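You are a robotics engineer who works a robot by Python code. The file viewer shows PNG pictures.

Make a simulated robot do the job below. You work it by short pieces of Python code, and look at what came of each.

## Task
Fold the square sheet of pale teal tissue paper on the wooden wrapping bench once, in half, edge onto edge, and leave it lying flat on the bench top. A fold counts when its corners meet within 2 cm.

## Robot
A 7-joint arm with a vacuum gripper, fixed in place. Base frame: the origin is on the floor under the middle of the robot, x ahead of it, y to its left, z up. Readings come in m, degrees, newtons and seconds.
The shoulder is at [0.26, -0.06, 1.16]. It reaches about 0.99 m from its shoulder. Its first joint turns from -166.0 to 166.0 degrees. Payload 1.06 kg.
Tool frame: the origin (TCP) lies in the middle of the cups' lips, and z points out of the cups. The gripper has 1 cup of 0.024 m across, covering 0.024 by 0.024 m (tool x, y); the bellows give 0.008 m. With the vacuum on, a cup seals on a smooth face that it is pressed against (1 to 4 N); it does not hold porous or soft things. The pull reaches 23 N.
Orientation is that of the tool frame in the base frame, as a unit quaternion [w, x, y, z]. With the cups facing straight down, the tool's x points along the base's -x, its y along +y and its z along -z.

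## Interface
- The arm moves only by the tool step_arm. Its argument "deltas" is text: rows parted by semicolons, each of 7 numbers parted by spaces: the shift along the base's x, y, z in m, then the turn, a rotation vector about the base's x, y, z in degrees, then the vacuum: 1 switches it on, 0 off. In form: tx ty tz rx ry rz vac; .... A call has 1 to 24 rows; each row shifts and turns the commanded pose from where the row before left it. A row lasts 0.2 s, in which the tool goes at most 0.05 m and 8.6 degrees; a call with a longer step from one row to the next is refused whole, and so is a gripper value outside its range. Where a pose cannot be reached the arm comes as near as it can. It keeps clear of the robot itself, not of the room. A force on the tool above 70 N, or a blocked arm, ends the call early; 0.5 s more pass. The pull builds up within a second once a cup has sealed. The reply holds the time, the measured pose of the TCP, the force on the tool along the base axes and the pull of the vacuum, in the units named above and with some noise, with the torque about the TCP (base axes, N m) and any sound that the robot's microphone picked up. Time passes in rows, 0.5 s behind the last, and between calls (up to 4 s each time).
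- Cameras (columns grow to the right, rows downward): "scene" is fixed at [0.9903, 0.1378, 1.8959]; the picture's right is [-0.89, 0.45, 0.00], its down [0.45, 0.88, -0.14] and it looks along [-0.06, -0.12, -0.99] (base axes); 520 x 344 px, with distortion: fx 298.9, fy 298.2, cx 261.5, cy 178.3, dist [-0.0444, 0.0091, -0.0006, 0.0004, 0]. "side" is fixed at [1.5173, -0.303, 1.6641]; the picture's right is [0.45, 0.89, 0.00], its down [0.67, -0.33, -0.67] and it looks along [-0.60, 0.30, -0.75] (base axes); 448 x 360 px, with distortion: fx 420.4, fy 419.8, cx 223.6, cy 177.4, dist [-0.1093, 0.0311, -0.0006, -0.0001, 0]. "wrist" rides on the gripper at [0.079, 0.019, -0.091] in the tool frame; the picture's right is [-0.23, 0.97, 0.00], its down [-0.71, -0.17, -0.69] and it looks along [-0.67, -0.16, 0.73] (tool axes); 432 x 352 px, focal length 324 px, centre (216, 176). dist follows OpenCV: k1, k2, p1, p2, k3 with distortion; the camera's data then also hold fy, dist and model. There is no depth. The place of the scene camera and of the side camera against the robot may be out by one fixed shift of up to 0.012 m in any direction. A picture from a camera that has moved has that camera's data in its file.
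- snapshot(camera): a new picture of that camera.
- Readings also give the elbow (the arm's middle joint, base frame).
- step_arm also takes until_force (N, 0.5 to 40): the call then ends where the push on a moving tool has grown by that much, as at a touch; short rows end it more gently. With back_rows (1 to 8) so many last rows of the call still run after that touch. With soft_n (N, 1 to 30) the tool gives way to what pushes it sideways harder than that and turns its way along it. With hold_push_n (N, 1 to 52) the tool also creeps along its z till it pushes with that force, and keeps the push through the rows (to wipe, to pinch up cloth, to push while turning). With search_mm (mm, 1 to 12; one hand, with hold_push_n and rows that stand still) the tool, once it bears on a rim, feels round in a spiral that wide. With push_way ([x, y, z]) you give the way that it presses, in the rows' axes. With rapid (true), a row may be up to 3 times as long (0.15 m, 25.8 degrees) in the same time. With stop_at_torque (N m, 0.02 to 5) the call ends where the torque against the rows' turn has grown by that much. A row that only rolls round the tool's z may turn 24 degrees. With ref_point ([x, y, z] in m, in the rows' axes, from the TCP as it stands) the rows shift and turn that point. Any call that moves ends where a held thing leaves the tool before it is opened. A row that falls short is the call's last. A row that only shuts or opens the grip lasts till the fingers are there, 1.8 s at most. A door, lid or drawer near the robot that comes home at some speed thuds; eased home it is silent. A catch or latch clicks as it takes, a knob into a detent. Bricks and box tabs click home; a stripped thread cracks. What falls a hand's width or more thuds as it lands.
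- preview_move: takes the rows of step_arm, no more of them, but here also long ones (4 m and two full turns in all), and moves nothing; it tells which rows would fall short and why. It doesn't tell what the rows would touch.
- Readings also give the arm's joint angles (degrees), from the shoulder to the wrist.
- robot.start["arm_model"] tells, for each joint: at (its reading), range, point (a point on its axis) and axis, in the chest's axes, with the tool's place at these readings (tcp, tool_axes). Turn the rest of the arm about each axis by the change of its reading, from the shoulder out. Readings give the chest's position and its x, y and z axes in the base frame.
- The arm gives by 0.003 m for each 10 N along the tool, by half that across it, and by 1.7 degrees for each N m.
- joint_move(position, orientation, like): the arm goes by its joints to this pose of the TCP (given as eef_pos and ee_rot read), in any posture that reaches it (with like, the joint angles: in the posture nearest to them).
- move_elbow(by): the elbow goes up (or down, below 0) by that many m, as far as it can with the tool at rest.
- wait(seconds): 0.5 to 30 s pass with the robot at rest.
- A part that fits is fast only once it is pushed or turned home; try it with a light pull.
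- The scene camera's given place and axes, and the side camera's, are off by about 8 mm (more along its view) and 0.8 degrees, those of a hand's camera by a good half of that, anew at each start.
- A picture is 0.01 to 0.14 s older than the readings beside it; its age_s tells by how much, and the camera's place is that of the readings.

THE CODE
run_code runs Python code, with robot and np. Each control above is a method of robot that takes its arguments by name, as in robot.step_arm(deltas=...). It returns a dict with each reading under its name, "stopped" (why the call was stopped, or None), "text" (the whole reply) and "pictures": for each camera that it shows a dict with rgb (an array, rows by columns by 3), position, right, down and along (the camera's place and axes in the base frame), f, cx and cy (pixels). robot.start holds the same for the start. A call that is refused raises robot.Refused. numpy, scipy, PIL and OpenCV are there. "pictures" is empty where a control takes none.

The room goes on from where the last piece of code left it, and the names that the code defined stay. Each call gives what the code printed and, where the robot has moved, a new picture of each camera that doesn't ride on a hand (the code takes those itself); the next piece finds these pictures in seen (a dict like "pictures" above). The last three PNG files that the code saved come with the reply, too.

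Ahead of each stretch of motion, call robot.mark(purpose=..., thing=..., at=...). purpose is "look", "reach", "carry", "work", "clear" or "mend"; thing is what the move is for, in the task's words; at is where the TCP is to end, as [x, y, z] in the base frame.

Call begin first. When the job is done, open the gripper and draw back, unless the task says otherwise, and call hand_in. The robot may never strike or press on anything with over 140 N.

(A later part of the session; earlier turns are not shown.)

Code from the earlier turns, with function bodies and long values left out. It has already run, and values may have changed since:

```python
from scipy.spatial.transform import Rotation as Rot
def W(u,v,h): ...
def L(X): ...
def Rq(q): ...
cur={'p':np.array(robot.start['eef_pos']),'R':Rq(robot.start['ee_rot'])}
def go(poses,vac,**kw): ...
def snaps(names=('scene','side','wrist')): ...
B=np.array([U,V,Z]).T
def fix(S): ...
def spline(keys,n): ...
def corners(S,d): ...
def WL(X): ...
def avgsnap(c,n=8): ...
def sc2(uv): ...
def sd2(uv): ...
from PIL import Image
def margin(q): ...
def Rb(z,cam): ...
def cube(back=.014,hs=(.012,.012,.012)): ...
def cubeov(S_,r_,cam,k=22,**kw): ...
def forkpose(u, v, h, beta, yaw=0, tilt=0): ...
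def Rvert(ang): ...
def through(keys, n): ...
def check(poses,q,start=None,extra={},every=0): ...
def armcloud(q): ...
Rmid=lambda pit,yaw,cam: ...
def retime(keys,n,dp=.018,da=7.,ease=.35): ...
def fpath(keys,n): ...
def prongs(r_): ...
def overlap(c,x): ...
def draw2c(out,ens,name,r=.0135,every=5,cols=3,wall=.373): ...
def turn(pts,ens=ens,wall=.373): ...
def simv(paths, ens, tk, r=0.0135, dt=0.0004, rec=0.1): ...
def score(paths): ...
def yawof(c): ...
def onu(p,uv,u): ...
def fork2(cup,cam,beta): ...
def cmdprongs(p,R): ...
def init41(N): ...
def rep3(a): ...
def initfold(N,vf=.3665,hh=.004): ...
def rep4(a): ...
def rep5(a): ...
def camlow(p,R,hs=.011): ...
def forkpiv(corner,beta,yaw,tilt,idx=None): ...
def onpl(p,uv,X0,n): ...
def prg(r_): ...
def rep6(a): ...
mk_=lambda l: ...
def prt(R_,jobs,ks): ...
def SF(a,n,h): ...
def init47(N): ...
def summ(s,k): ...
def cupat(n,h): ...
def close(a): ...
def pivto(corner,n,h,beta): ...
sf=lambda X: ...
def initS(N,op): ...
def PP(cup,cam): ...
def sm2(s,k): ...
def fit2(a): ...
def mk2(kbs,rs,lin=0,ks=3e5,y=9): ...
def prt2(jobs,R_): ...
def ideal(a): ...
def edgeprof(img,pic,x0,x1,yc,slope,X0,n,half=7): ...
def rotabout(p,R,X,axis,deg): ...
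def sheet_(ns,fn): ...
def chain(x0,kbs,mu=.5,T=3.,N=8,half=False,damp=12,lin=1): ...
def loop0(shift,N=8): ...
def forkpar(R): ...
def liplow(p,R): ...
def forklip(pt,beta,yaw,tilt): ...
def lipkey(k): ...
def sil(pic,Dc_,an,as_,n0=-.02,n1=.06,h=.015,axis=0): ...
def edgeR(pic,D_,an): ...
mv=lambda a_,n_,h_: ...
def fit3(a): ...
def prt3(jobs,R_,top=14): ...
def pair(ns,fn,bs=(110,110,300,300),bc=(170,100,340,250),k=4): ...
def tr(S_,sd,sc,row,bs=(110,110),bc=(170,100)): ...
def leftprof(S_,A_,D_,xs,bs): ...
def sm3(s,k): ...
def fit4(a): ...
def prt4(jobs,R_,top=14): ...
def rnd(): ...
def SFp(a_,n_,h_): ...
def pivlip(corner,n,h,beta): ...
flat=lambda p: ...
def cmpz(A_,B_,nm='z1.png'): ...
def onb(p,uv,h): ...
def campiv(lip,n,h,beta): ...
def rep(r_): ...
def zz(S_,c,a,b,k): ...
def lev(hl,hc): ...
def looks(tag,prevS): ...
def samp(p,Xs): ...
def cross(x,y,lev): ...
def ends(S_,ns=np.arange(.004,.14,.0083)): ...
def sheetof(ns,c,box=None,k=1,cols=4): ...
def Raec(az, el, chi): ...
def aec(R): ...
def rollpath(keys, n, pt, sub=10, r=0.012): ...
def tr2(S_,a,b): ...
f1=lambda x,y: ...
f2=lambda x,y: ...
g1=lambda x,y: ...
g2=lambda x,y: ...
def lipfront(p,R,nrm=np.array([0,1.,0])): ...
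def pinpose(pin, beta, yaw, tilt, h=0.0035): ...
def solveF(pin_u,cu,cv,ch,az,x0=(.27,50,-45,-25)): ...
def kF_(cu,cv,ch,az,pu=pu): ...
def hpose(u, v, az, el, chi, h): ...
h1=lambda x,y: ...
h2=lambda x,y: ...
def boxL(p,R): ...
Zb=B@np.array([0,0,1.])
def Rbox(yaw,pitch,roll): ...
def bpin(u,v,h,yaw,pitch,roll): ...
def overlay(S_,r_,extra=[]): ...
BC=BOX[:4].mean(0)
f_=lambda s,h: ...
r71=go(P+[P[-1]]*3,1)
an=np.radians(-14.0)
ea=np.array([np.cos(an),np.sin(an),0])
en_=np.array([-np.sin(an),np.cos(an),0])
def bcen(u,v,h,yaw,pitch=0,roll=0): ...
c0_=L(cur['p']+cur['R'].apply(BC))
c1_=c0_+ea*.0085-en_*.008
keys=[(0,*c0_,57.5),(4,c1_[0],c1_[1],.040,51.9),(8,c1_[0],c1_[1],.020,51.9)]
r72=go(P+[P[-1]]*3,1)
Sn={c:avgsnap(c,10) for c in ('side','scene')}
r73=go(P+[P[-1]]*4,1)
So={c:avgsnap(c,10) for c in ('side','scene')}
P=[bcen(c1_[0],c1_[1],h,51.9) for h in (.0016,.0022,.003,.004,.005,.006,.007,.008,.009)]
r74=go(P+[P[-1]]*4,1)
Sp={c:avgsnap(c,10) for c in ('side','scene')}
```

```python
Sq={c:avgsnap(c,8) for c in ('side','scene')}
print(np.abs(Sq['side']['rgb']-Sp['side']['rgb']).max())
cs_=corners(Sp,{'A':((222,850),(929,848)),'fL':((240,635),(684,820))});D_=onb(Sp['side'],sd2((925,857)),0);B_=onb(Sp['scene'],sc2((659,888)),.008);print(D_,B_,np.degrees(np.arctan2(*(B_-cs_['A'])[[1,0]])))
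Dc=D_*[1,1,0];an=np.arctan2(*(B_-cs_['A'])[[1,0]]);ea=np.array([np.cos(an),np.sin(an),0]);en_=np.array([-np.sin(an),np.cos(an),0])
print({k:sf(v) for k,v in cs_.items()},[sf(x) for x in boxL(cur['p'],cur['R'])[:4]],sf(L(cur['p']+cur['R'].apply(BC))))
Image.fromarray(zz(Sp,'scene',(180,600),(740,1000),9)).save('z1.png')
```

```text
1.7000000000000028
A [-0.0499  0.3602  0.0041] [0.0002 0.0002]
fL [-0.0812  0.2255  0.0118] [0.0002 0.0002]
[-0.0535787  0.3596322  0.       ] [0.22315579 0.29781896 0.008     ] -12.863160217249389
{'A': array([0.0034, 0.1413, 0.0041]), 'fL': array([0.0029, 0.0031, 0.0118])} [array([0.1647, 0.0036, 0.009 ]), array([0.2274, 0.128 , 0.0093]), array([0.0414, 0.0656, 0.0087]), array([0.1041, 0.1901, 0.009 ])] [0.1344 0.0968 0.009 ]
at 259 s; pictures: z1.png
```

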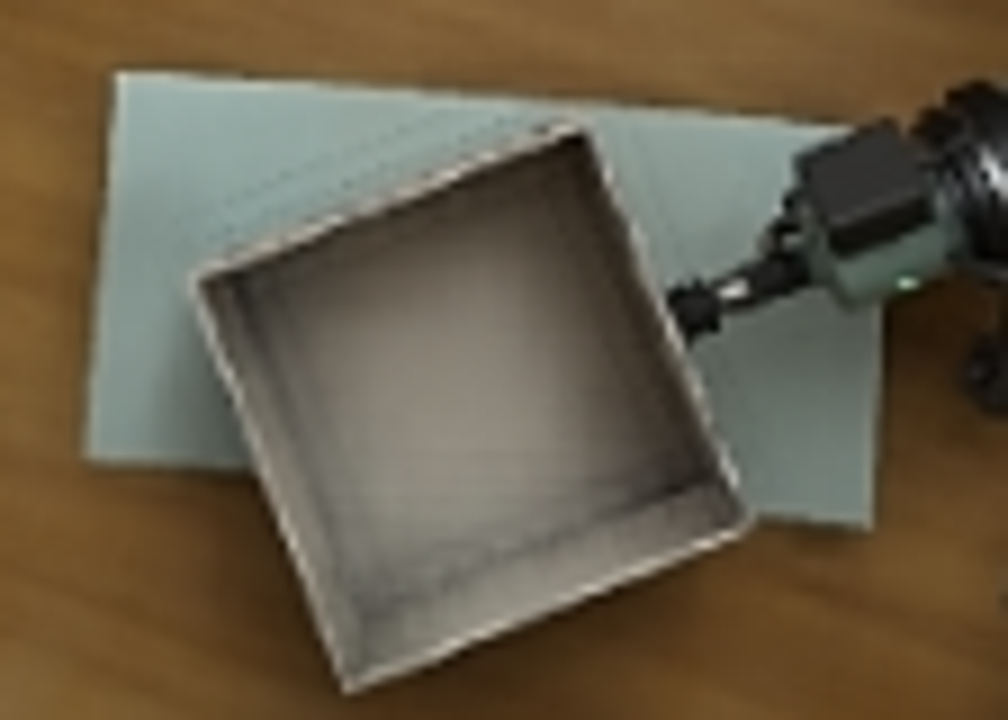

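```python
def Rtil(yaw,gam,n_=None):
    n_=B@(en_ if n_ is None else n_);return Rot.from_rotvec(np.radians(gam)*np.cross(n_,Zb))*Rbox(yaw,0,0)
def btil(u,v,h,yaw,gam):
    # centre of the box's bottom over (u,v); lowest bottom corner at h; +n side raised by gam
    R=Rtil(yaw,gam);p=W(u,v,0)-R.apply(BC);return p+(W(0,0,h)-W(0,0,boxL(p,R)[:4,2].min())),R
c2_=L(cur['p']+cur['R'].apply(BC));g_=lambda a_,n_:tuple((c2_+ea*a_+en_*n_)[:2])
keys=[(0,*g_(0,0),.0087,51.9,0),(3,*g_(0,-.003),.0035,51.9,9),(5,*g_(.001,-.012),.002,51.9,12),(8,*g_(.003,-.028),.0015,51.9,12)]
P=[btil(*k) for k in spline(keys,8)]
q=check(P,np.array(r74['joint angles']),every=3);print([sf(x) for x in boxL(*P[-1])[:4]],camlow(*P[-1])[0])
print({n_:round(P_[:,2].min()-r_,3) for n_,(P_,r_) in armcloud(q).items()})
```

```text
0 q [ 10 103  89  90 -15 -86 -50] elbow [ 0.1  -0.21  0.17] wrist [0.275 0.115 0.085] fore-end [0.277 0.114 0.153]
    3 q [ 12 105  89  94 -20 -88 -44] elbow [ 0.09 -0.22  0.15] wrist [0.272 0.101 0.076] fore-end [0.277 0.097 0.144]
    6 q [ 15 105  88  97 -20 -89 -43] elbow [ 0.08 -0.23  0.15] wrist [0.27  0.084 0.075] fore-end [0.275 0.08  0.142]
step 0.007 3.6 margin 13 dq 3 err 0.0000 {'bench': (0.015, 'cam', 0), 'cart': (0.097, 'upper', 5), 'box': (0.123, 'tool', 0), 'disp': (0.046, 'cam', 0), 'shelf': (0.201, 'tool', 0)} 
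   q [ 15 105  88  98 -20 -90 -43] elbow [ 0.08 -0.24  0.15] wrist [0.27  0.078 0.074] fore-end [0.275 0.074 0.142]
[array([ 0.1677, -0.0224,  0.0015]), array([0.2304, 0.0993, 0.0276]), array([0.0444, 0.0384, 0.0141]), array([0.1071, 0.1601, 0.0402])] [0.2449537  0.20996645 0.02186745]
{'wrist': np.float64(0.035), 'fend': np.float64(0.111), 'fore': np.float64(0.098), 'elbow': np.float64(0.062), 'upper': np.float64(0.087), 'tool': np.float64(0.041), 'cam': np.float64(0.022), 'stalk': np.float64(0.047), 'ej': np.float64(0.091)}
at 259 s; pictures: none, as the robot has not moved
```

```python
robot.mark(purpose='carry',thing='white box, as a weight for the folded tissue paper',at=[float(x) for x in P[-1][0]])
r75=go(P,1);rep(r75)
Sr={c:avgsnap(c,8) for c in ('side','scene')}
Image.fromarray(np.vstack([zz(s_,'side',(640,720),(980,890),12) for s_ in (Sp,Sr)])).save('z2.png');overlay(Sr,r75)
```

```text
t 261.5 L [0.1161 0.2011 0.093 ] z [-0.779  0.619  0.095] F [-0.5, 0.7, -0.4] pull 22.8 stop None q [14.6, 101.7, 85.0, 98.2, -17.7, -91.4, -39.7]
cam [array([0.3245, 0.0609, 0.0221]), array([0.3327, 0.0415, 0.0285])] lip [0.1997 0.0237 0.0811] T [0.0, 0.03, 0.04]
at 261 s; pictures: scene, side, z2.png, scene.png, side.png
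```

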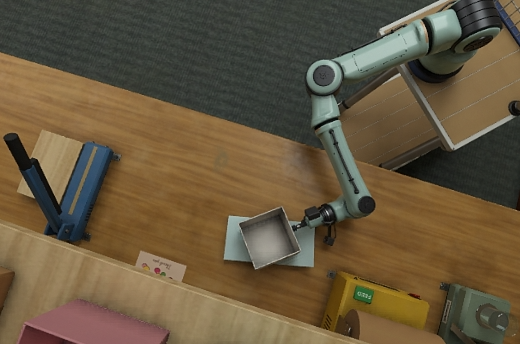

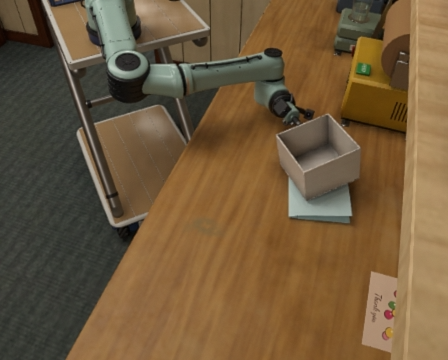

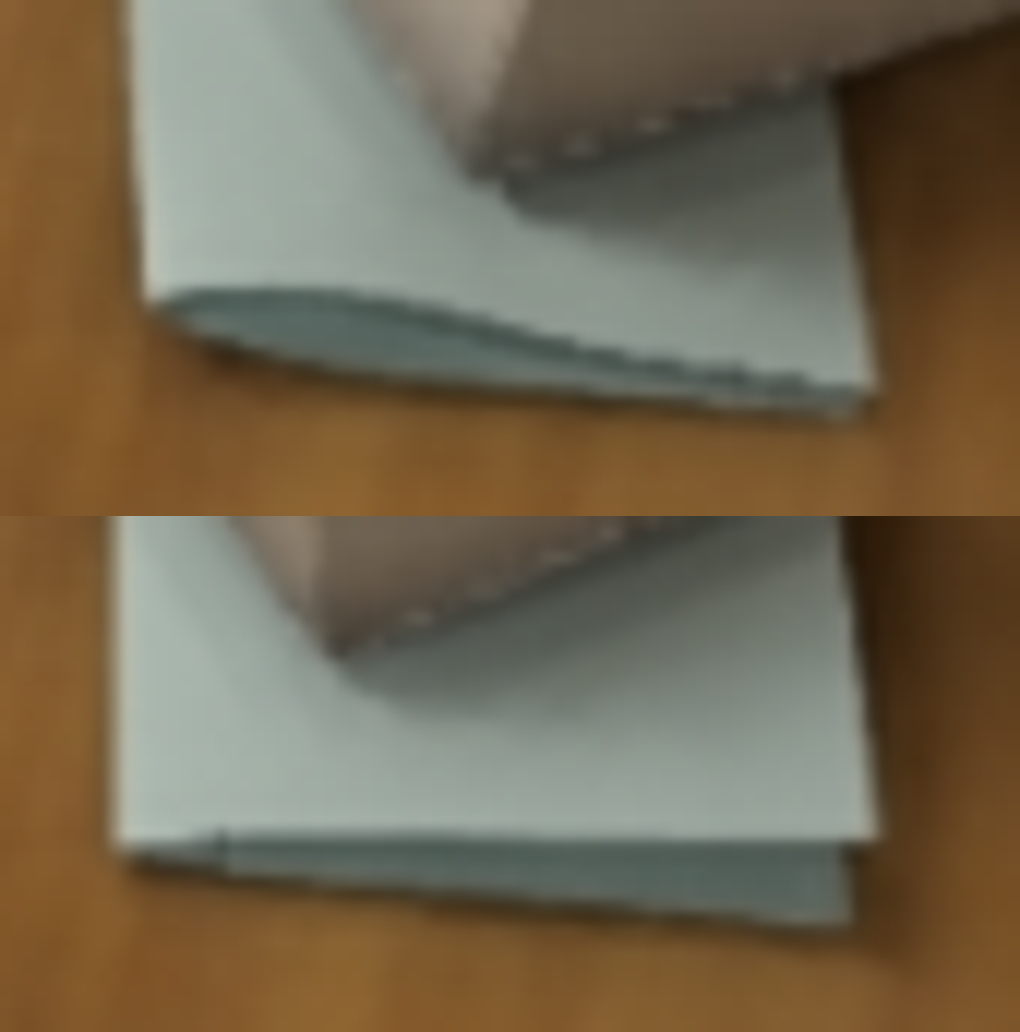

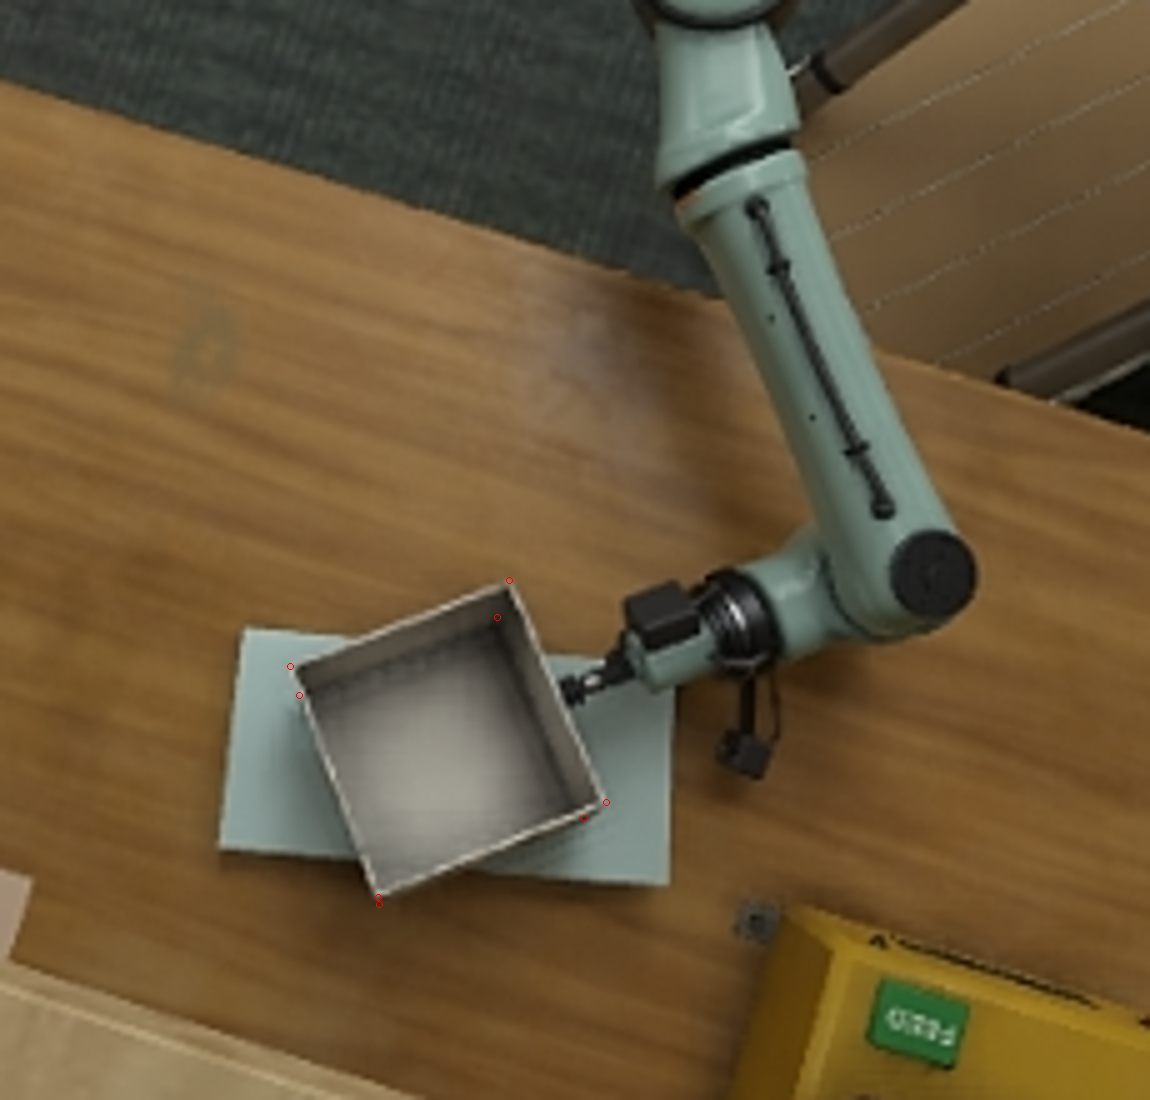

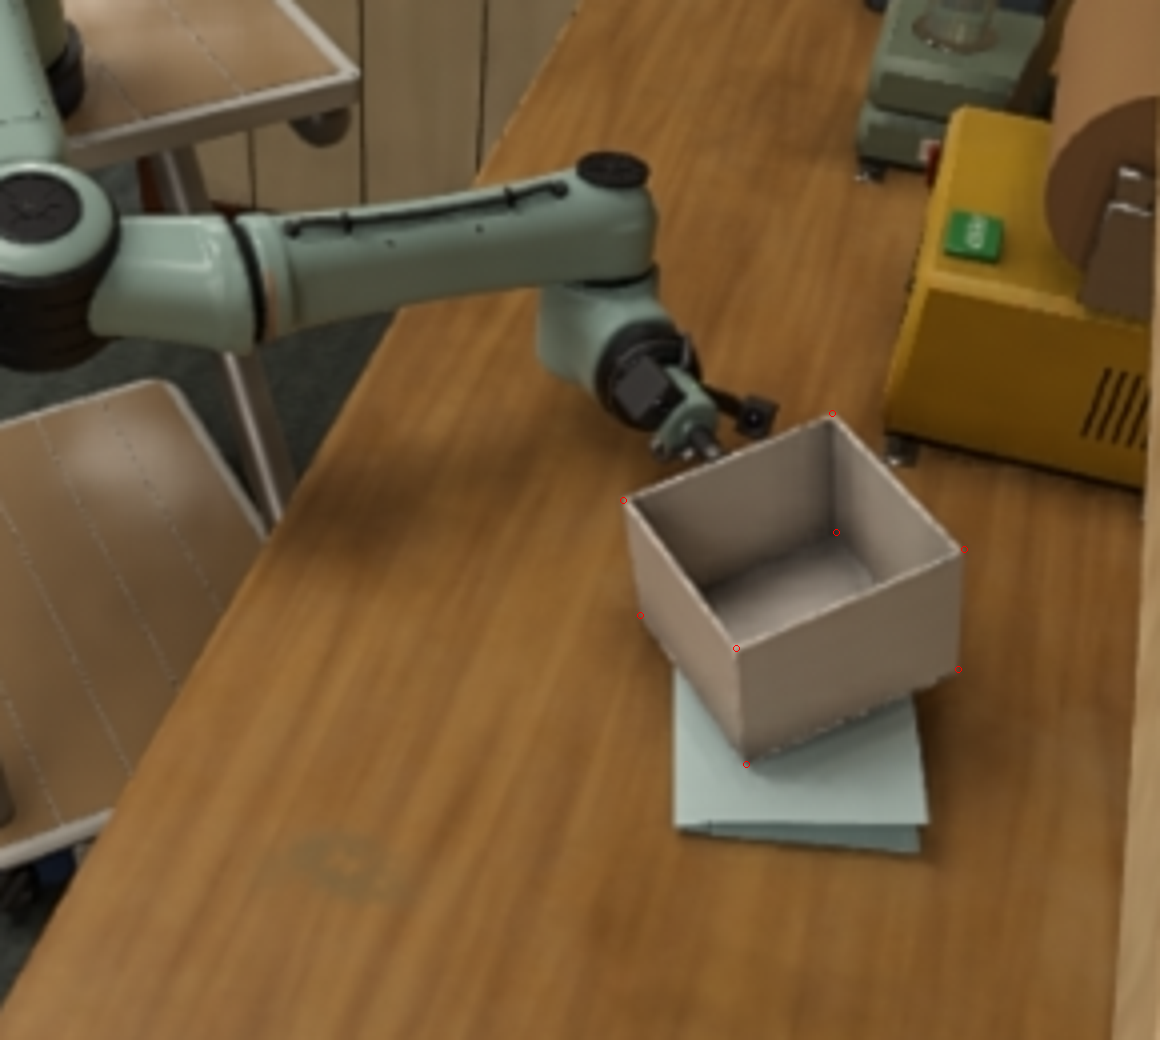

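```python
cs_=corners(Sr,{'A':((219,848),(928,822)),'fL':((245,629),(675,828))});D_=onb(Sr['side'],sd2((920,852)),0);B_=onb(Sr['scene'],sc2((669,886)),.028);print(D_,B_,np.degrees(np.arctan2(*(B_-cs_['A'])[[1,0]])))
Dc=D_*[1,1,0];print({k:sf(v) for k,v in cs_.items()},sf(B_))
c3_=L(cur['p']+cur['R'].apply(BC));print(sf(c3_));cT=SFp(.140,.036,0)
mid=lambda x:tuple((c3_+(cT-c3_)*x)[:2])
keys=[(0,*mid(0),.0015,51.9,12),(4,*mid(.6),.001,43,9),(7,*mid(1),.001,34.5,6),(11,*mid(1),.001,34.5,0)]
P=[btil(*k) for k in spline(keys,12)]
q=check(P,np.array(r75['joint angles']),every=3);print([sf(x) for x in boxL(*P[-1])[:4]],[round(camlow(*p_)[0,2],3) for p_ in P])
Image.fromarray(zz(Sr,'side',(660,780),(800,870),30)).save('z1.png')
```

```text
A [-0.0504  0.3549  0.0267] [0.0005 0.0005]
fL [-0.0804  0.2213  0.0016] [0. 0.]
[-0.0510168  0.3564617  0.       ] [0.22471153 0.29261038 0.028     ] -12.766785501659966
{'A': array([0.0009, 0.1387, 0.0267]), 'fL': array([0.0014, 0.0017, 0.0016])} [0.283  0.1391 0.028 ]
[0.1342 0.0714 0.0209]
    0 q [ 16 101  84 100 -18 -90 -40] elbow [ 0.07 -0.24  0.17] wrist [0.264 0.067 0.073] fore-end [0.272 0.067 0.141]
    3 q [ 21 100  81 105 -18 -84 -39] elbow [ 0.05 -0.27  0.18] wrist [0.244 0.034 0.071] fore-end [0.254 0.035 0.138]
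    6 q [ 27  97  78 110 -18 -75 -38] elbow [ 0.03 -0.31  0.2 ] wrist [ 0.212 -0.004  0.07 ] fore-end [ 0.225 -0.001  0.137]
    9 q [ 27  96  78 109 -15 -73 -40] elbow [ 0.03 -0.3   0.21] wrist [ 0.21  -0.002  0.076] fore-end [0.222 0.003 0.143]
step 0.008 3.5 margin 17 dq 4 err 0.0000 {'bench': (0.004, 'cam', 11), 'cart': (0.104, 'upper', 0), 'box': (0.168, 'tool', 0), 'disp': (0.084, 'cam', 0), 'shelf': (0.224, 'tool', 0)} 
   q [ 26  94  77 108 -11 -72 -43] elbow [ 0.03 -0.3   0.22] wrist [0.211 0.002 0.081] fore-end [0.222 0.009 0.148]
[array([ 0.141 , -0.0621,  0.0013]), array([0.238 , 0.038 , 0.0016]), array([0.042, 0.034, 0.001]), array([0.139 , 0.1341, 0.0013])] [np.float64(0.02), np.float64(0.018), np.float64(0.016), np.float64(0.014), np.float64(0.012), np.float64(0.01), np.float64(0.008), np.float64(0.007), np.float64(0.006), np.float64(0.006), np.float64(0.005), np.float64(0.004)]
at 261 s; pictures: z1.png
```

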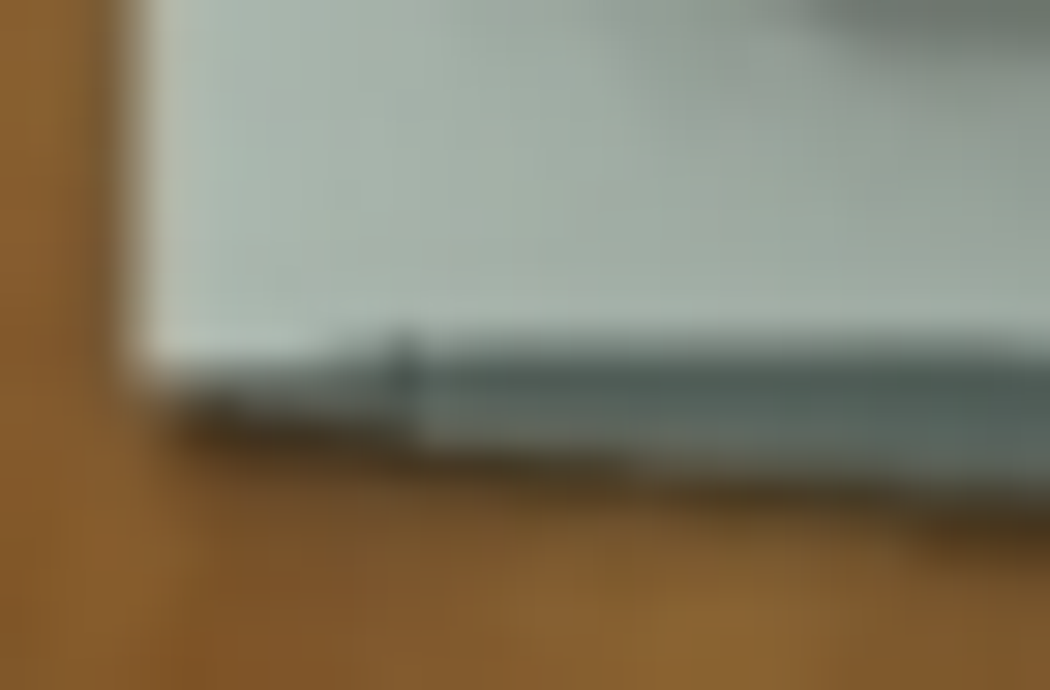

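```python
robot.mark(purpose='work',thing='fold of the tissue paper',at=[float(x) for x in P[-1][0]])
r76=go(P+[P[-1]]*3,1);rep(r76);print([l for l in r76['text'].splitlines() if 'mean' in l],boxL(np.array(r76['eef_pos']),Rq(r76['ee_rot']))[:4].round(4))
Ss={c:avgsnap(c,8) for c in ('side','scene')}
Image.fromarray(np.vstack([zz(s_,'side',(640,720),(980,890),12) for s_ in (Sr,Ss)])).save('z2.png');overlay(Ss,r76)
```

```text
t 265.3 L [0.1028 0.1675 0.0813] z [-0.549  0.835  0.007] F [0.6, 0.4, -0.1] pull 22.3 stop None q [25.6, 94.2, 77.3, 108.5, -11.8, -72.9, -42.3]
cam [array([ 0.3165, -0.0262,  0.0038]), array([ 0.297 , -0.0235,  0.0136])] lip [ 0.192  -0.0099  0.0693] T [-0.03, -0.01, -0.03]
['mean force: [0.02, -0.09, -0.42]'] [[ 0.0422  0.1297  0.0015]
 [ 0.1593  0.2053  0.0021]
 [-0.0326  0.2457  0.0022]
 [ 0.0845  0.3212  0.0027]]
at 265 s; pictures: scene, side, z2.png, scene.png, side.png
```

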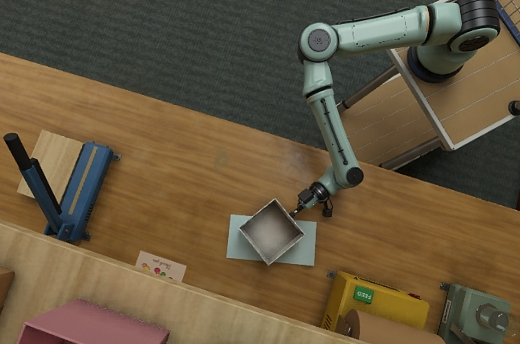

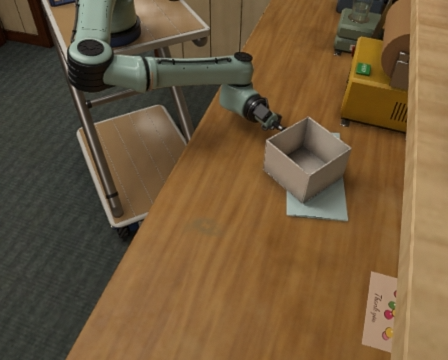

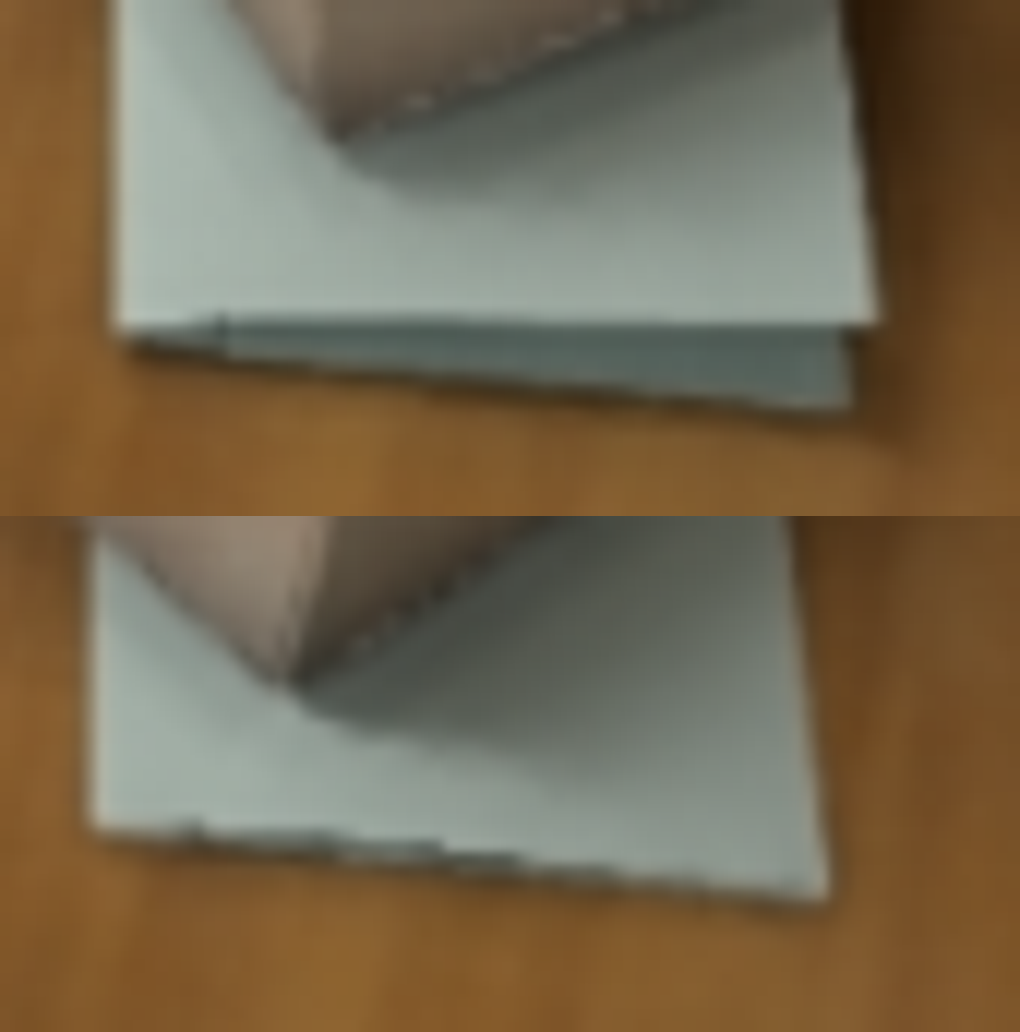

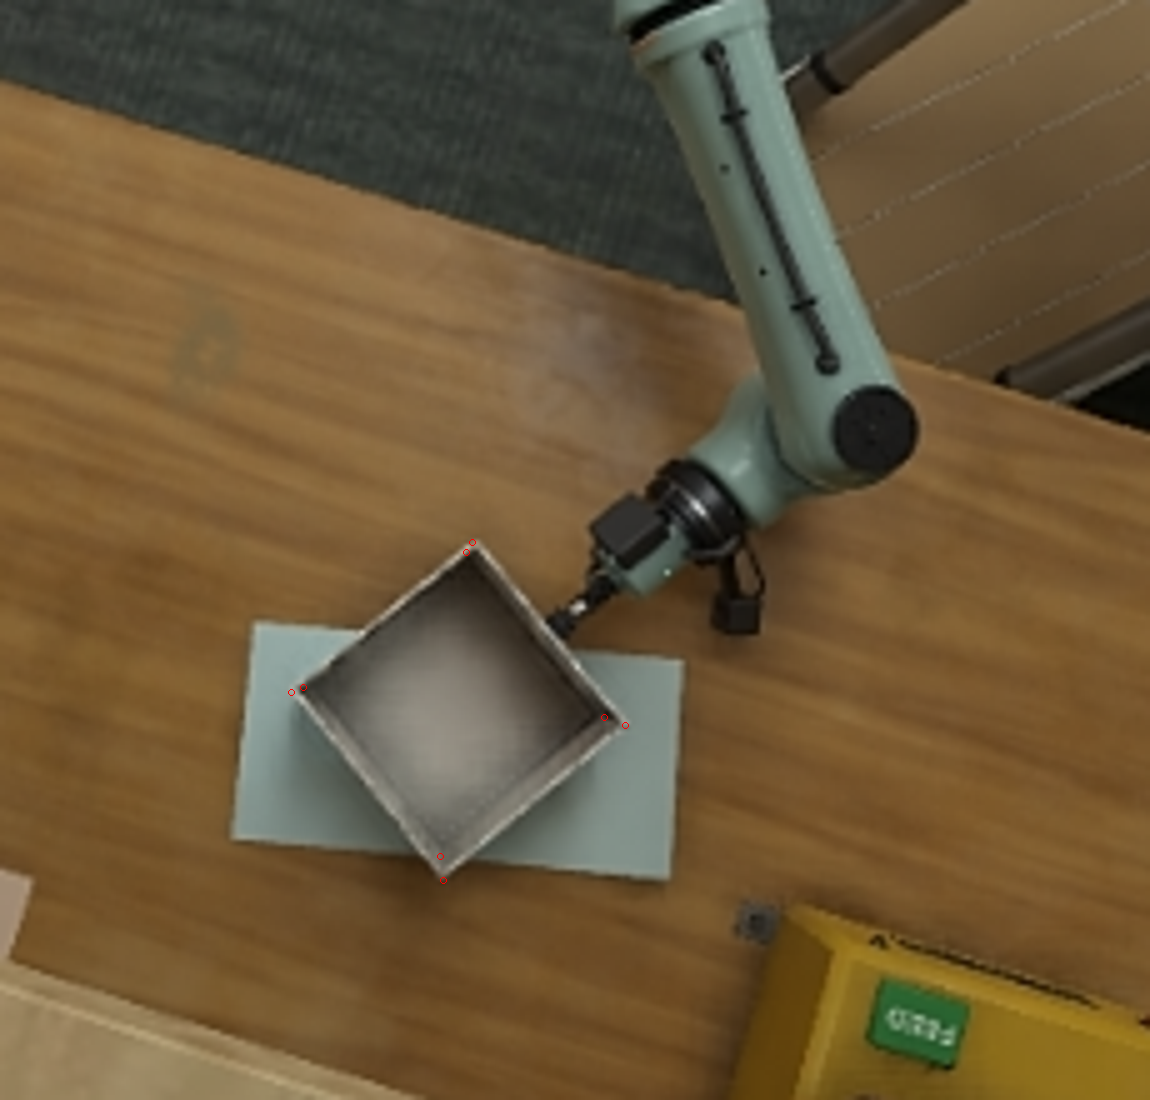

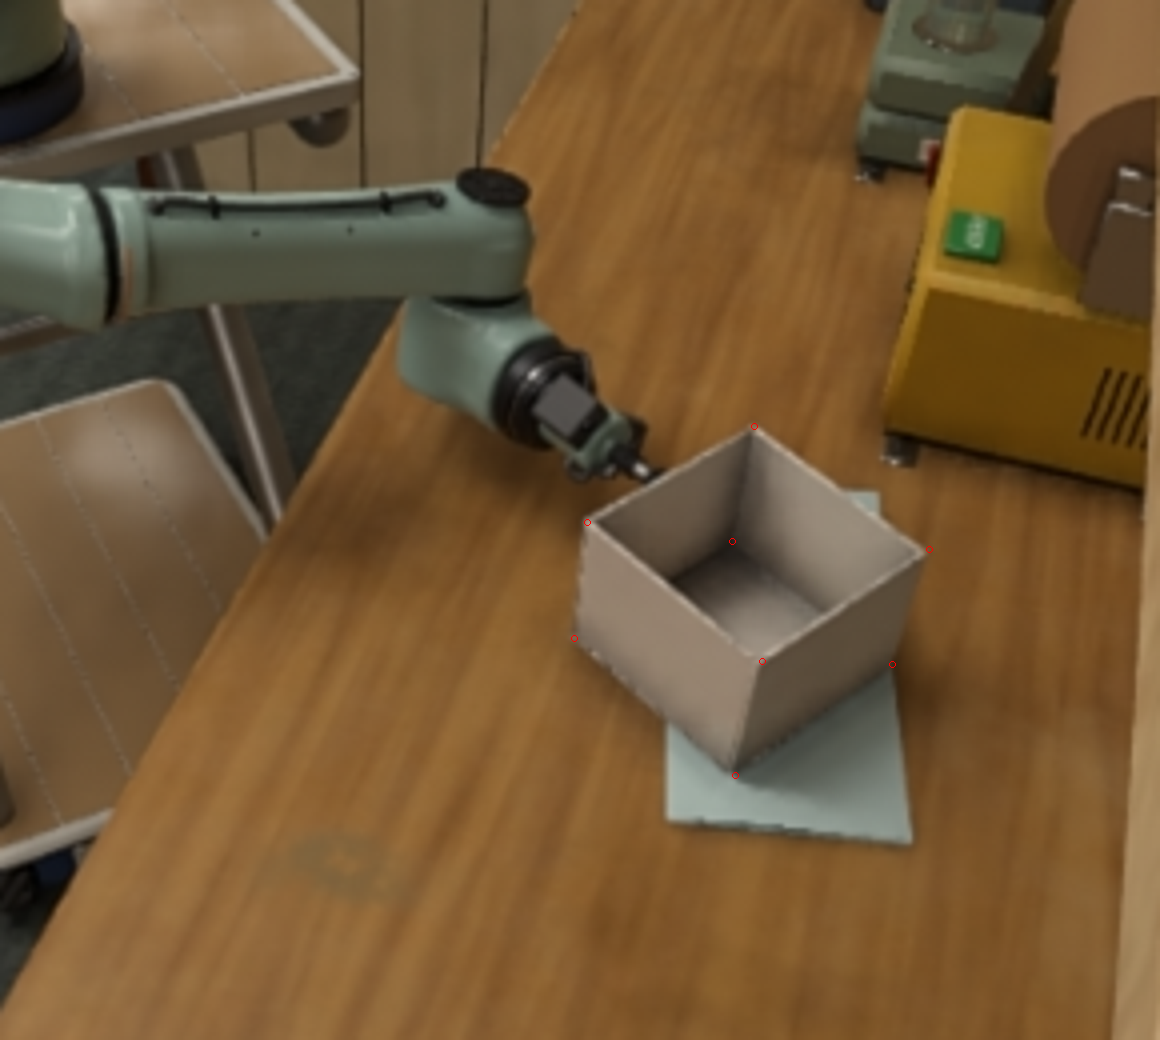

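```python
P=[btil(cT[0],cT[1],h,34.5,0) for h in (.0002,-.0004,-.0004,-.0004,.0004,.0012,.002,.003,.004,.005,.006,.007,.008)]
robot.mark(purpose='work',thing='fold of the tissue paper',at=[float(x) for x in P[-1][0]])
r77=go(P+[P[-1]]*3,1);rep(r77);print([l for l in r77['text'].splitlines() if 'mean' in l],boxL(np.array(r77['eef_pos']),Rq(r77['ee_rot']))[:4].round(4))
St={c:avgsnap(c,10) for c in ('side','scene')}
Image.fromarray(np.vstack([zz(s_,'side',(640,720),(980,890),12) for s_ in (Ss,St)])).save('z2.png');overlay(St,r77)
```

```text
t 268.6 L [0.1028 0.1659 0.0888] z [-0.55   0.835  0.005] F [0.2, -0.8, -0.3] pull 22.7 stop None q [25.6, 93.4, 77.7, 108.8, -10.9, -73.0, -42.5]
cam [array([ 0.3169, -0.0279,  0.0114]), array([ 0.2974, -0.0252,  0.0212])] lip [ 0.1923 -0.0115  0.0768] T [-0.03, 0.02, 0.04]
['mean force: [-0.08, -0.01, -0.48]'] [[ 0.0422  0.1278  0.0091]
 [ 0.1592  0.2035  0.0095]
 [-0.0328  0.2437  0.0095]
 [ 0.0842  0.3194  0.0099]]
at 269 s; pictures: scene, side, z2.png, scene.png, side.png
```

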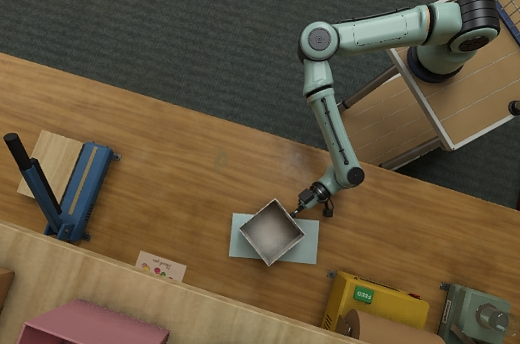

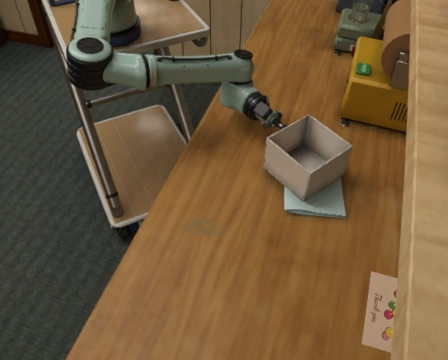

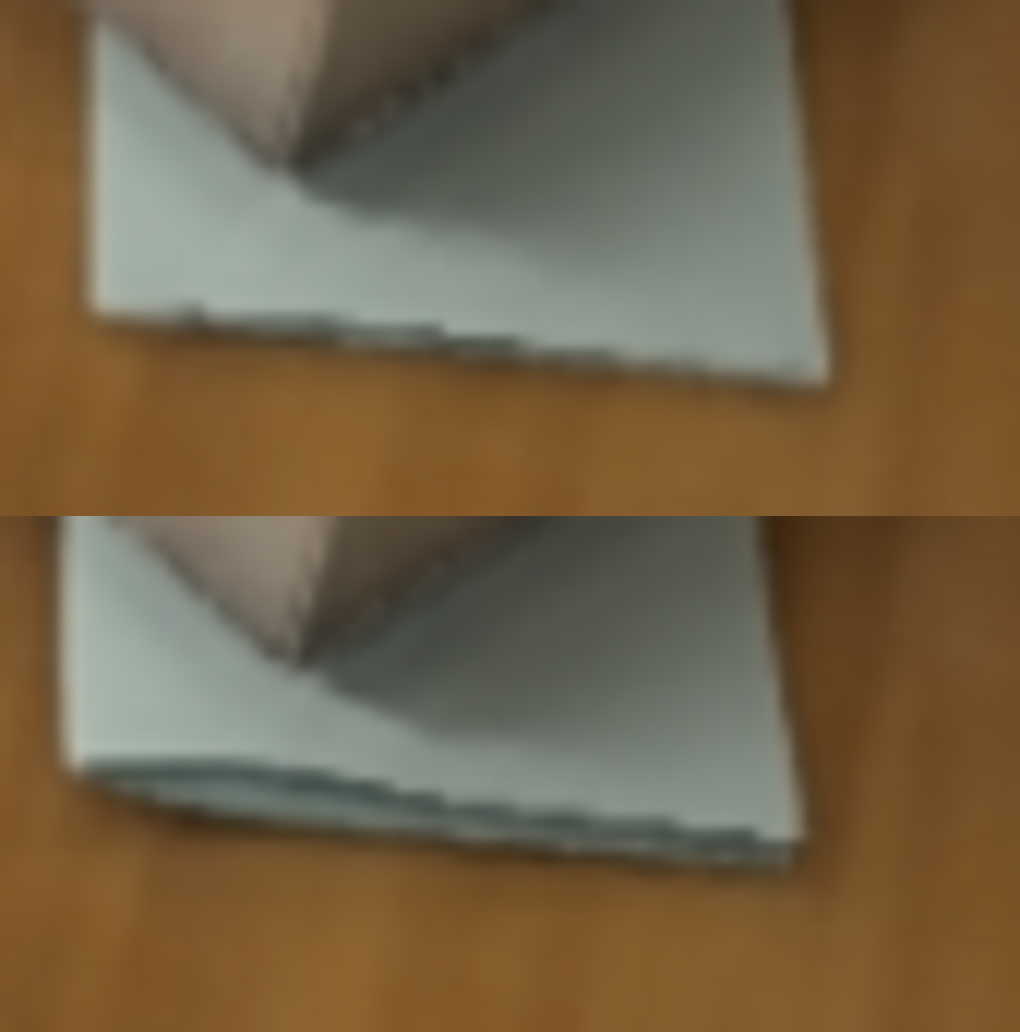

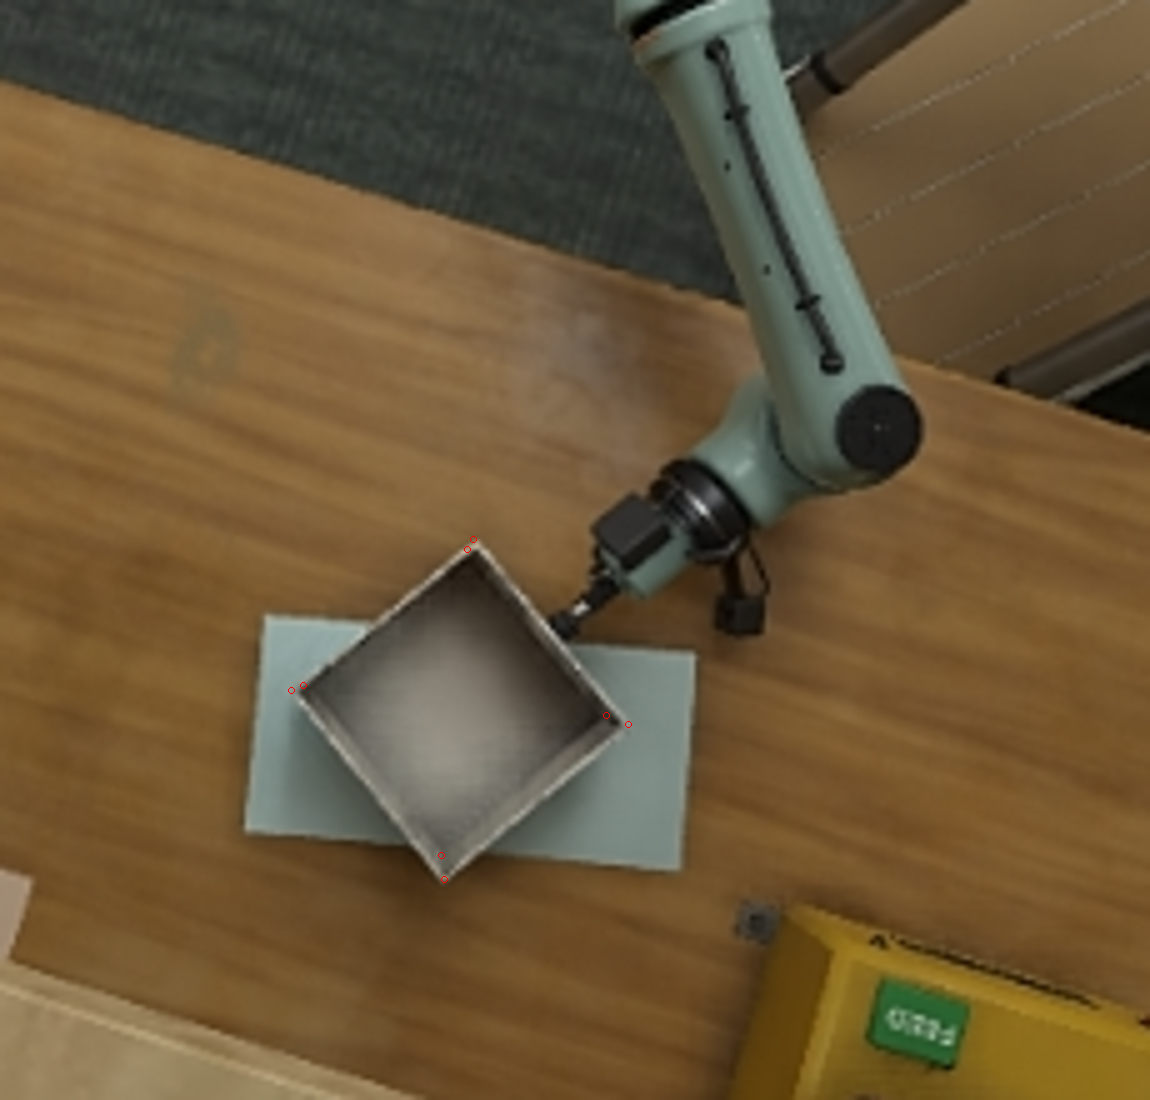

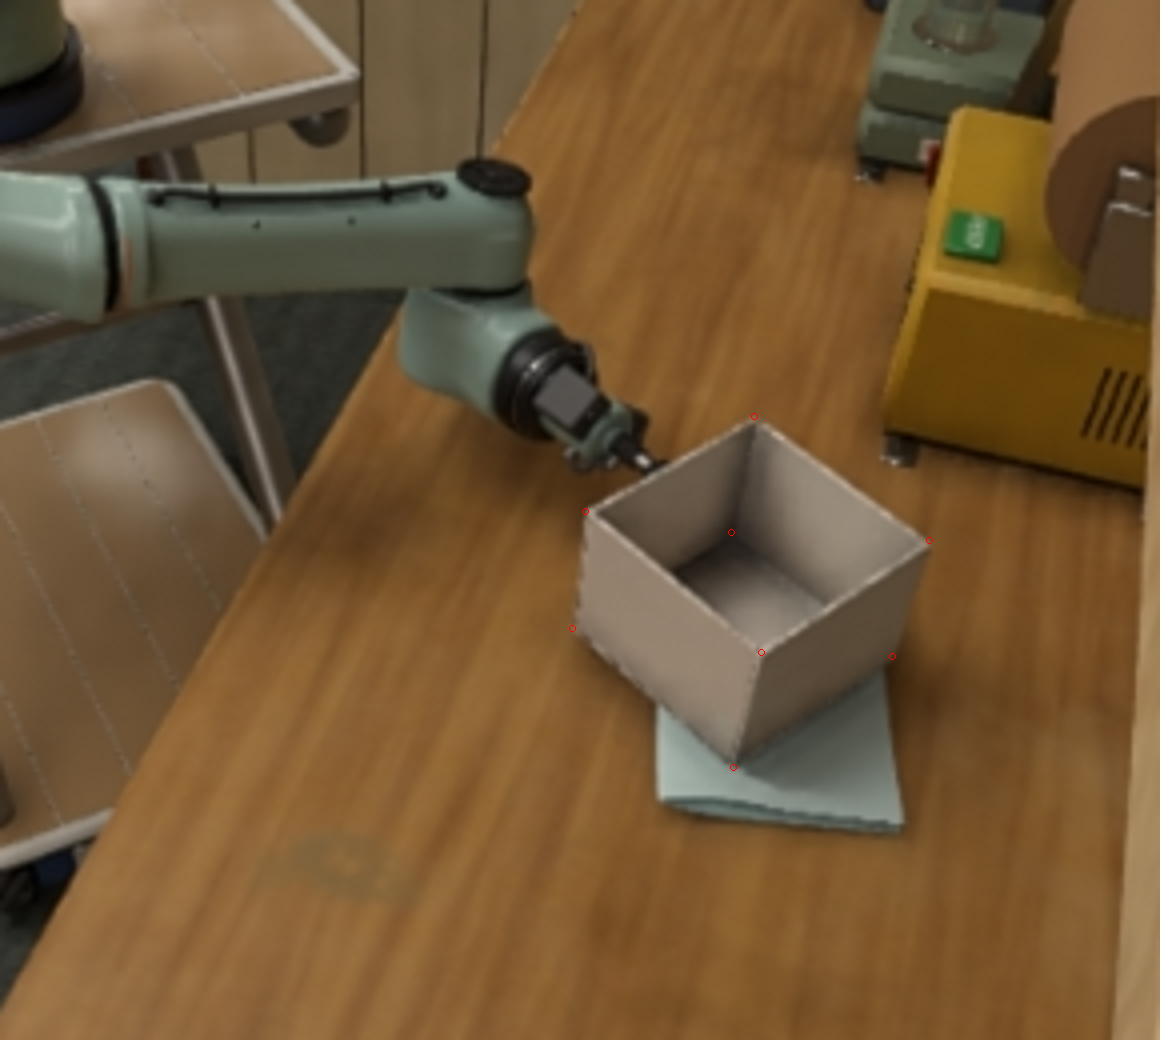

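```python
S78={c:avgsnap(c,8) for c in ('scene','side')}
overlay(S78,r77)
w=robot.snapshot(camera='wrist')['pictures']['wrist']
Image.fromarray(np.asarray(w['rgb']).astype('uint8')).resize((864,704)).save('wrist.png')
print(r77['text'])
print(boxL(np.array(r77['eef_pos']),Rq(r77['ee_rot'])).round(4))
```

```text
time: 268.6
eef_pos: [0.9219, 0.1752, 0.9896]
ee_rot: [0.648, 0.152, 0.689, 0.288]
contact_force: [0.2, -0.8, -0.3]
mean force: [-0.08, -0.01, -0.48]
torque: [-0.03, 0.02, 0.04]
pull: 22.7
joint angles: [25.6, 93.4, 77.7, 108.8, -10.9, -73.0, -42.5]
elbow: [0.6481, -0.2033, 1.1294]
joints allow a turn about the tool's z of: [240.0, -280.0]
chest position: [0.2609, -0.0007, 1.1597]
chest axes: [[1.0, 0.0, -0.0008], [0.0, 1.0, 0.0005], [0.0008, -0.0005, 1.0]]
[[ 0.0422  0.1278  0.0091]
 [ 0.1592  0.2035  0.0095]
 [-0.0328  0.2437  0.0095]
 [ 0.0842  0.3194  0.0099]
 [ 0.0421  0.1275  0.1071]
 [ 0.1591  0.2031  0.1075]
 [-0.0328  0.2434  0.1075]
 [ 0.0842  0.319   0.1079]]
at 269 s; pictures: scene.png, side.png, wrist.png
```

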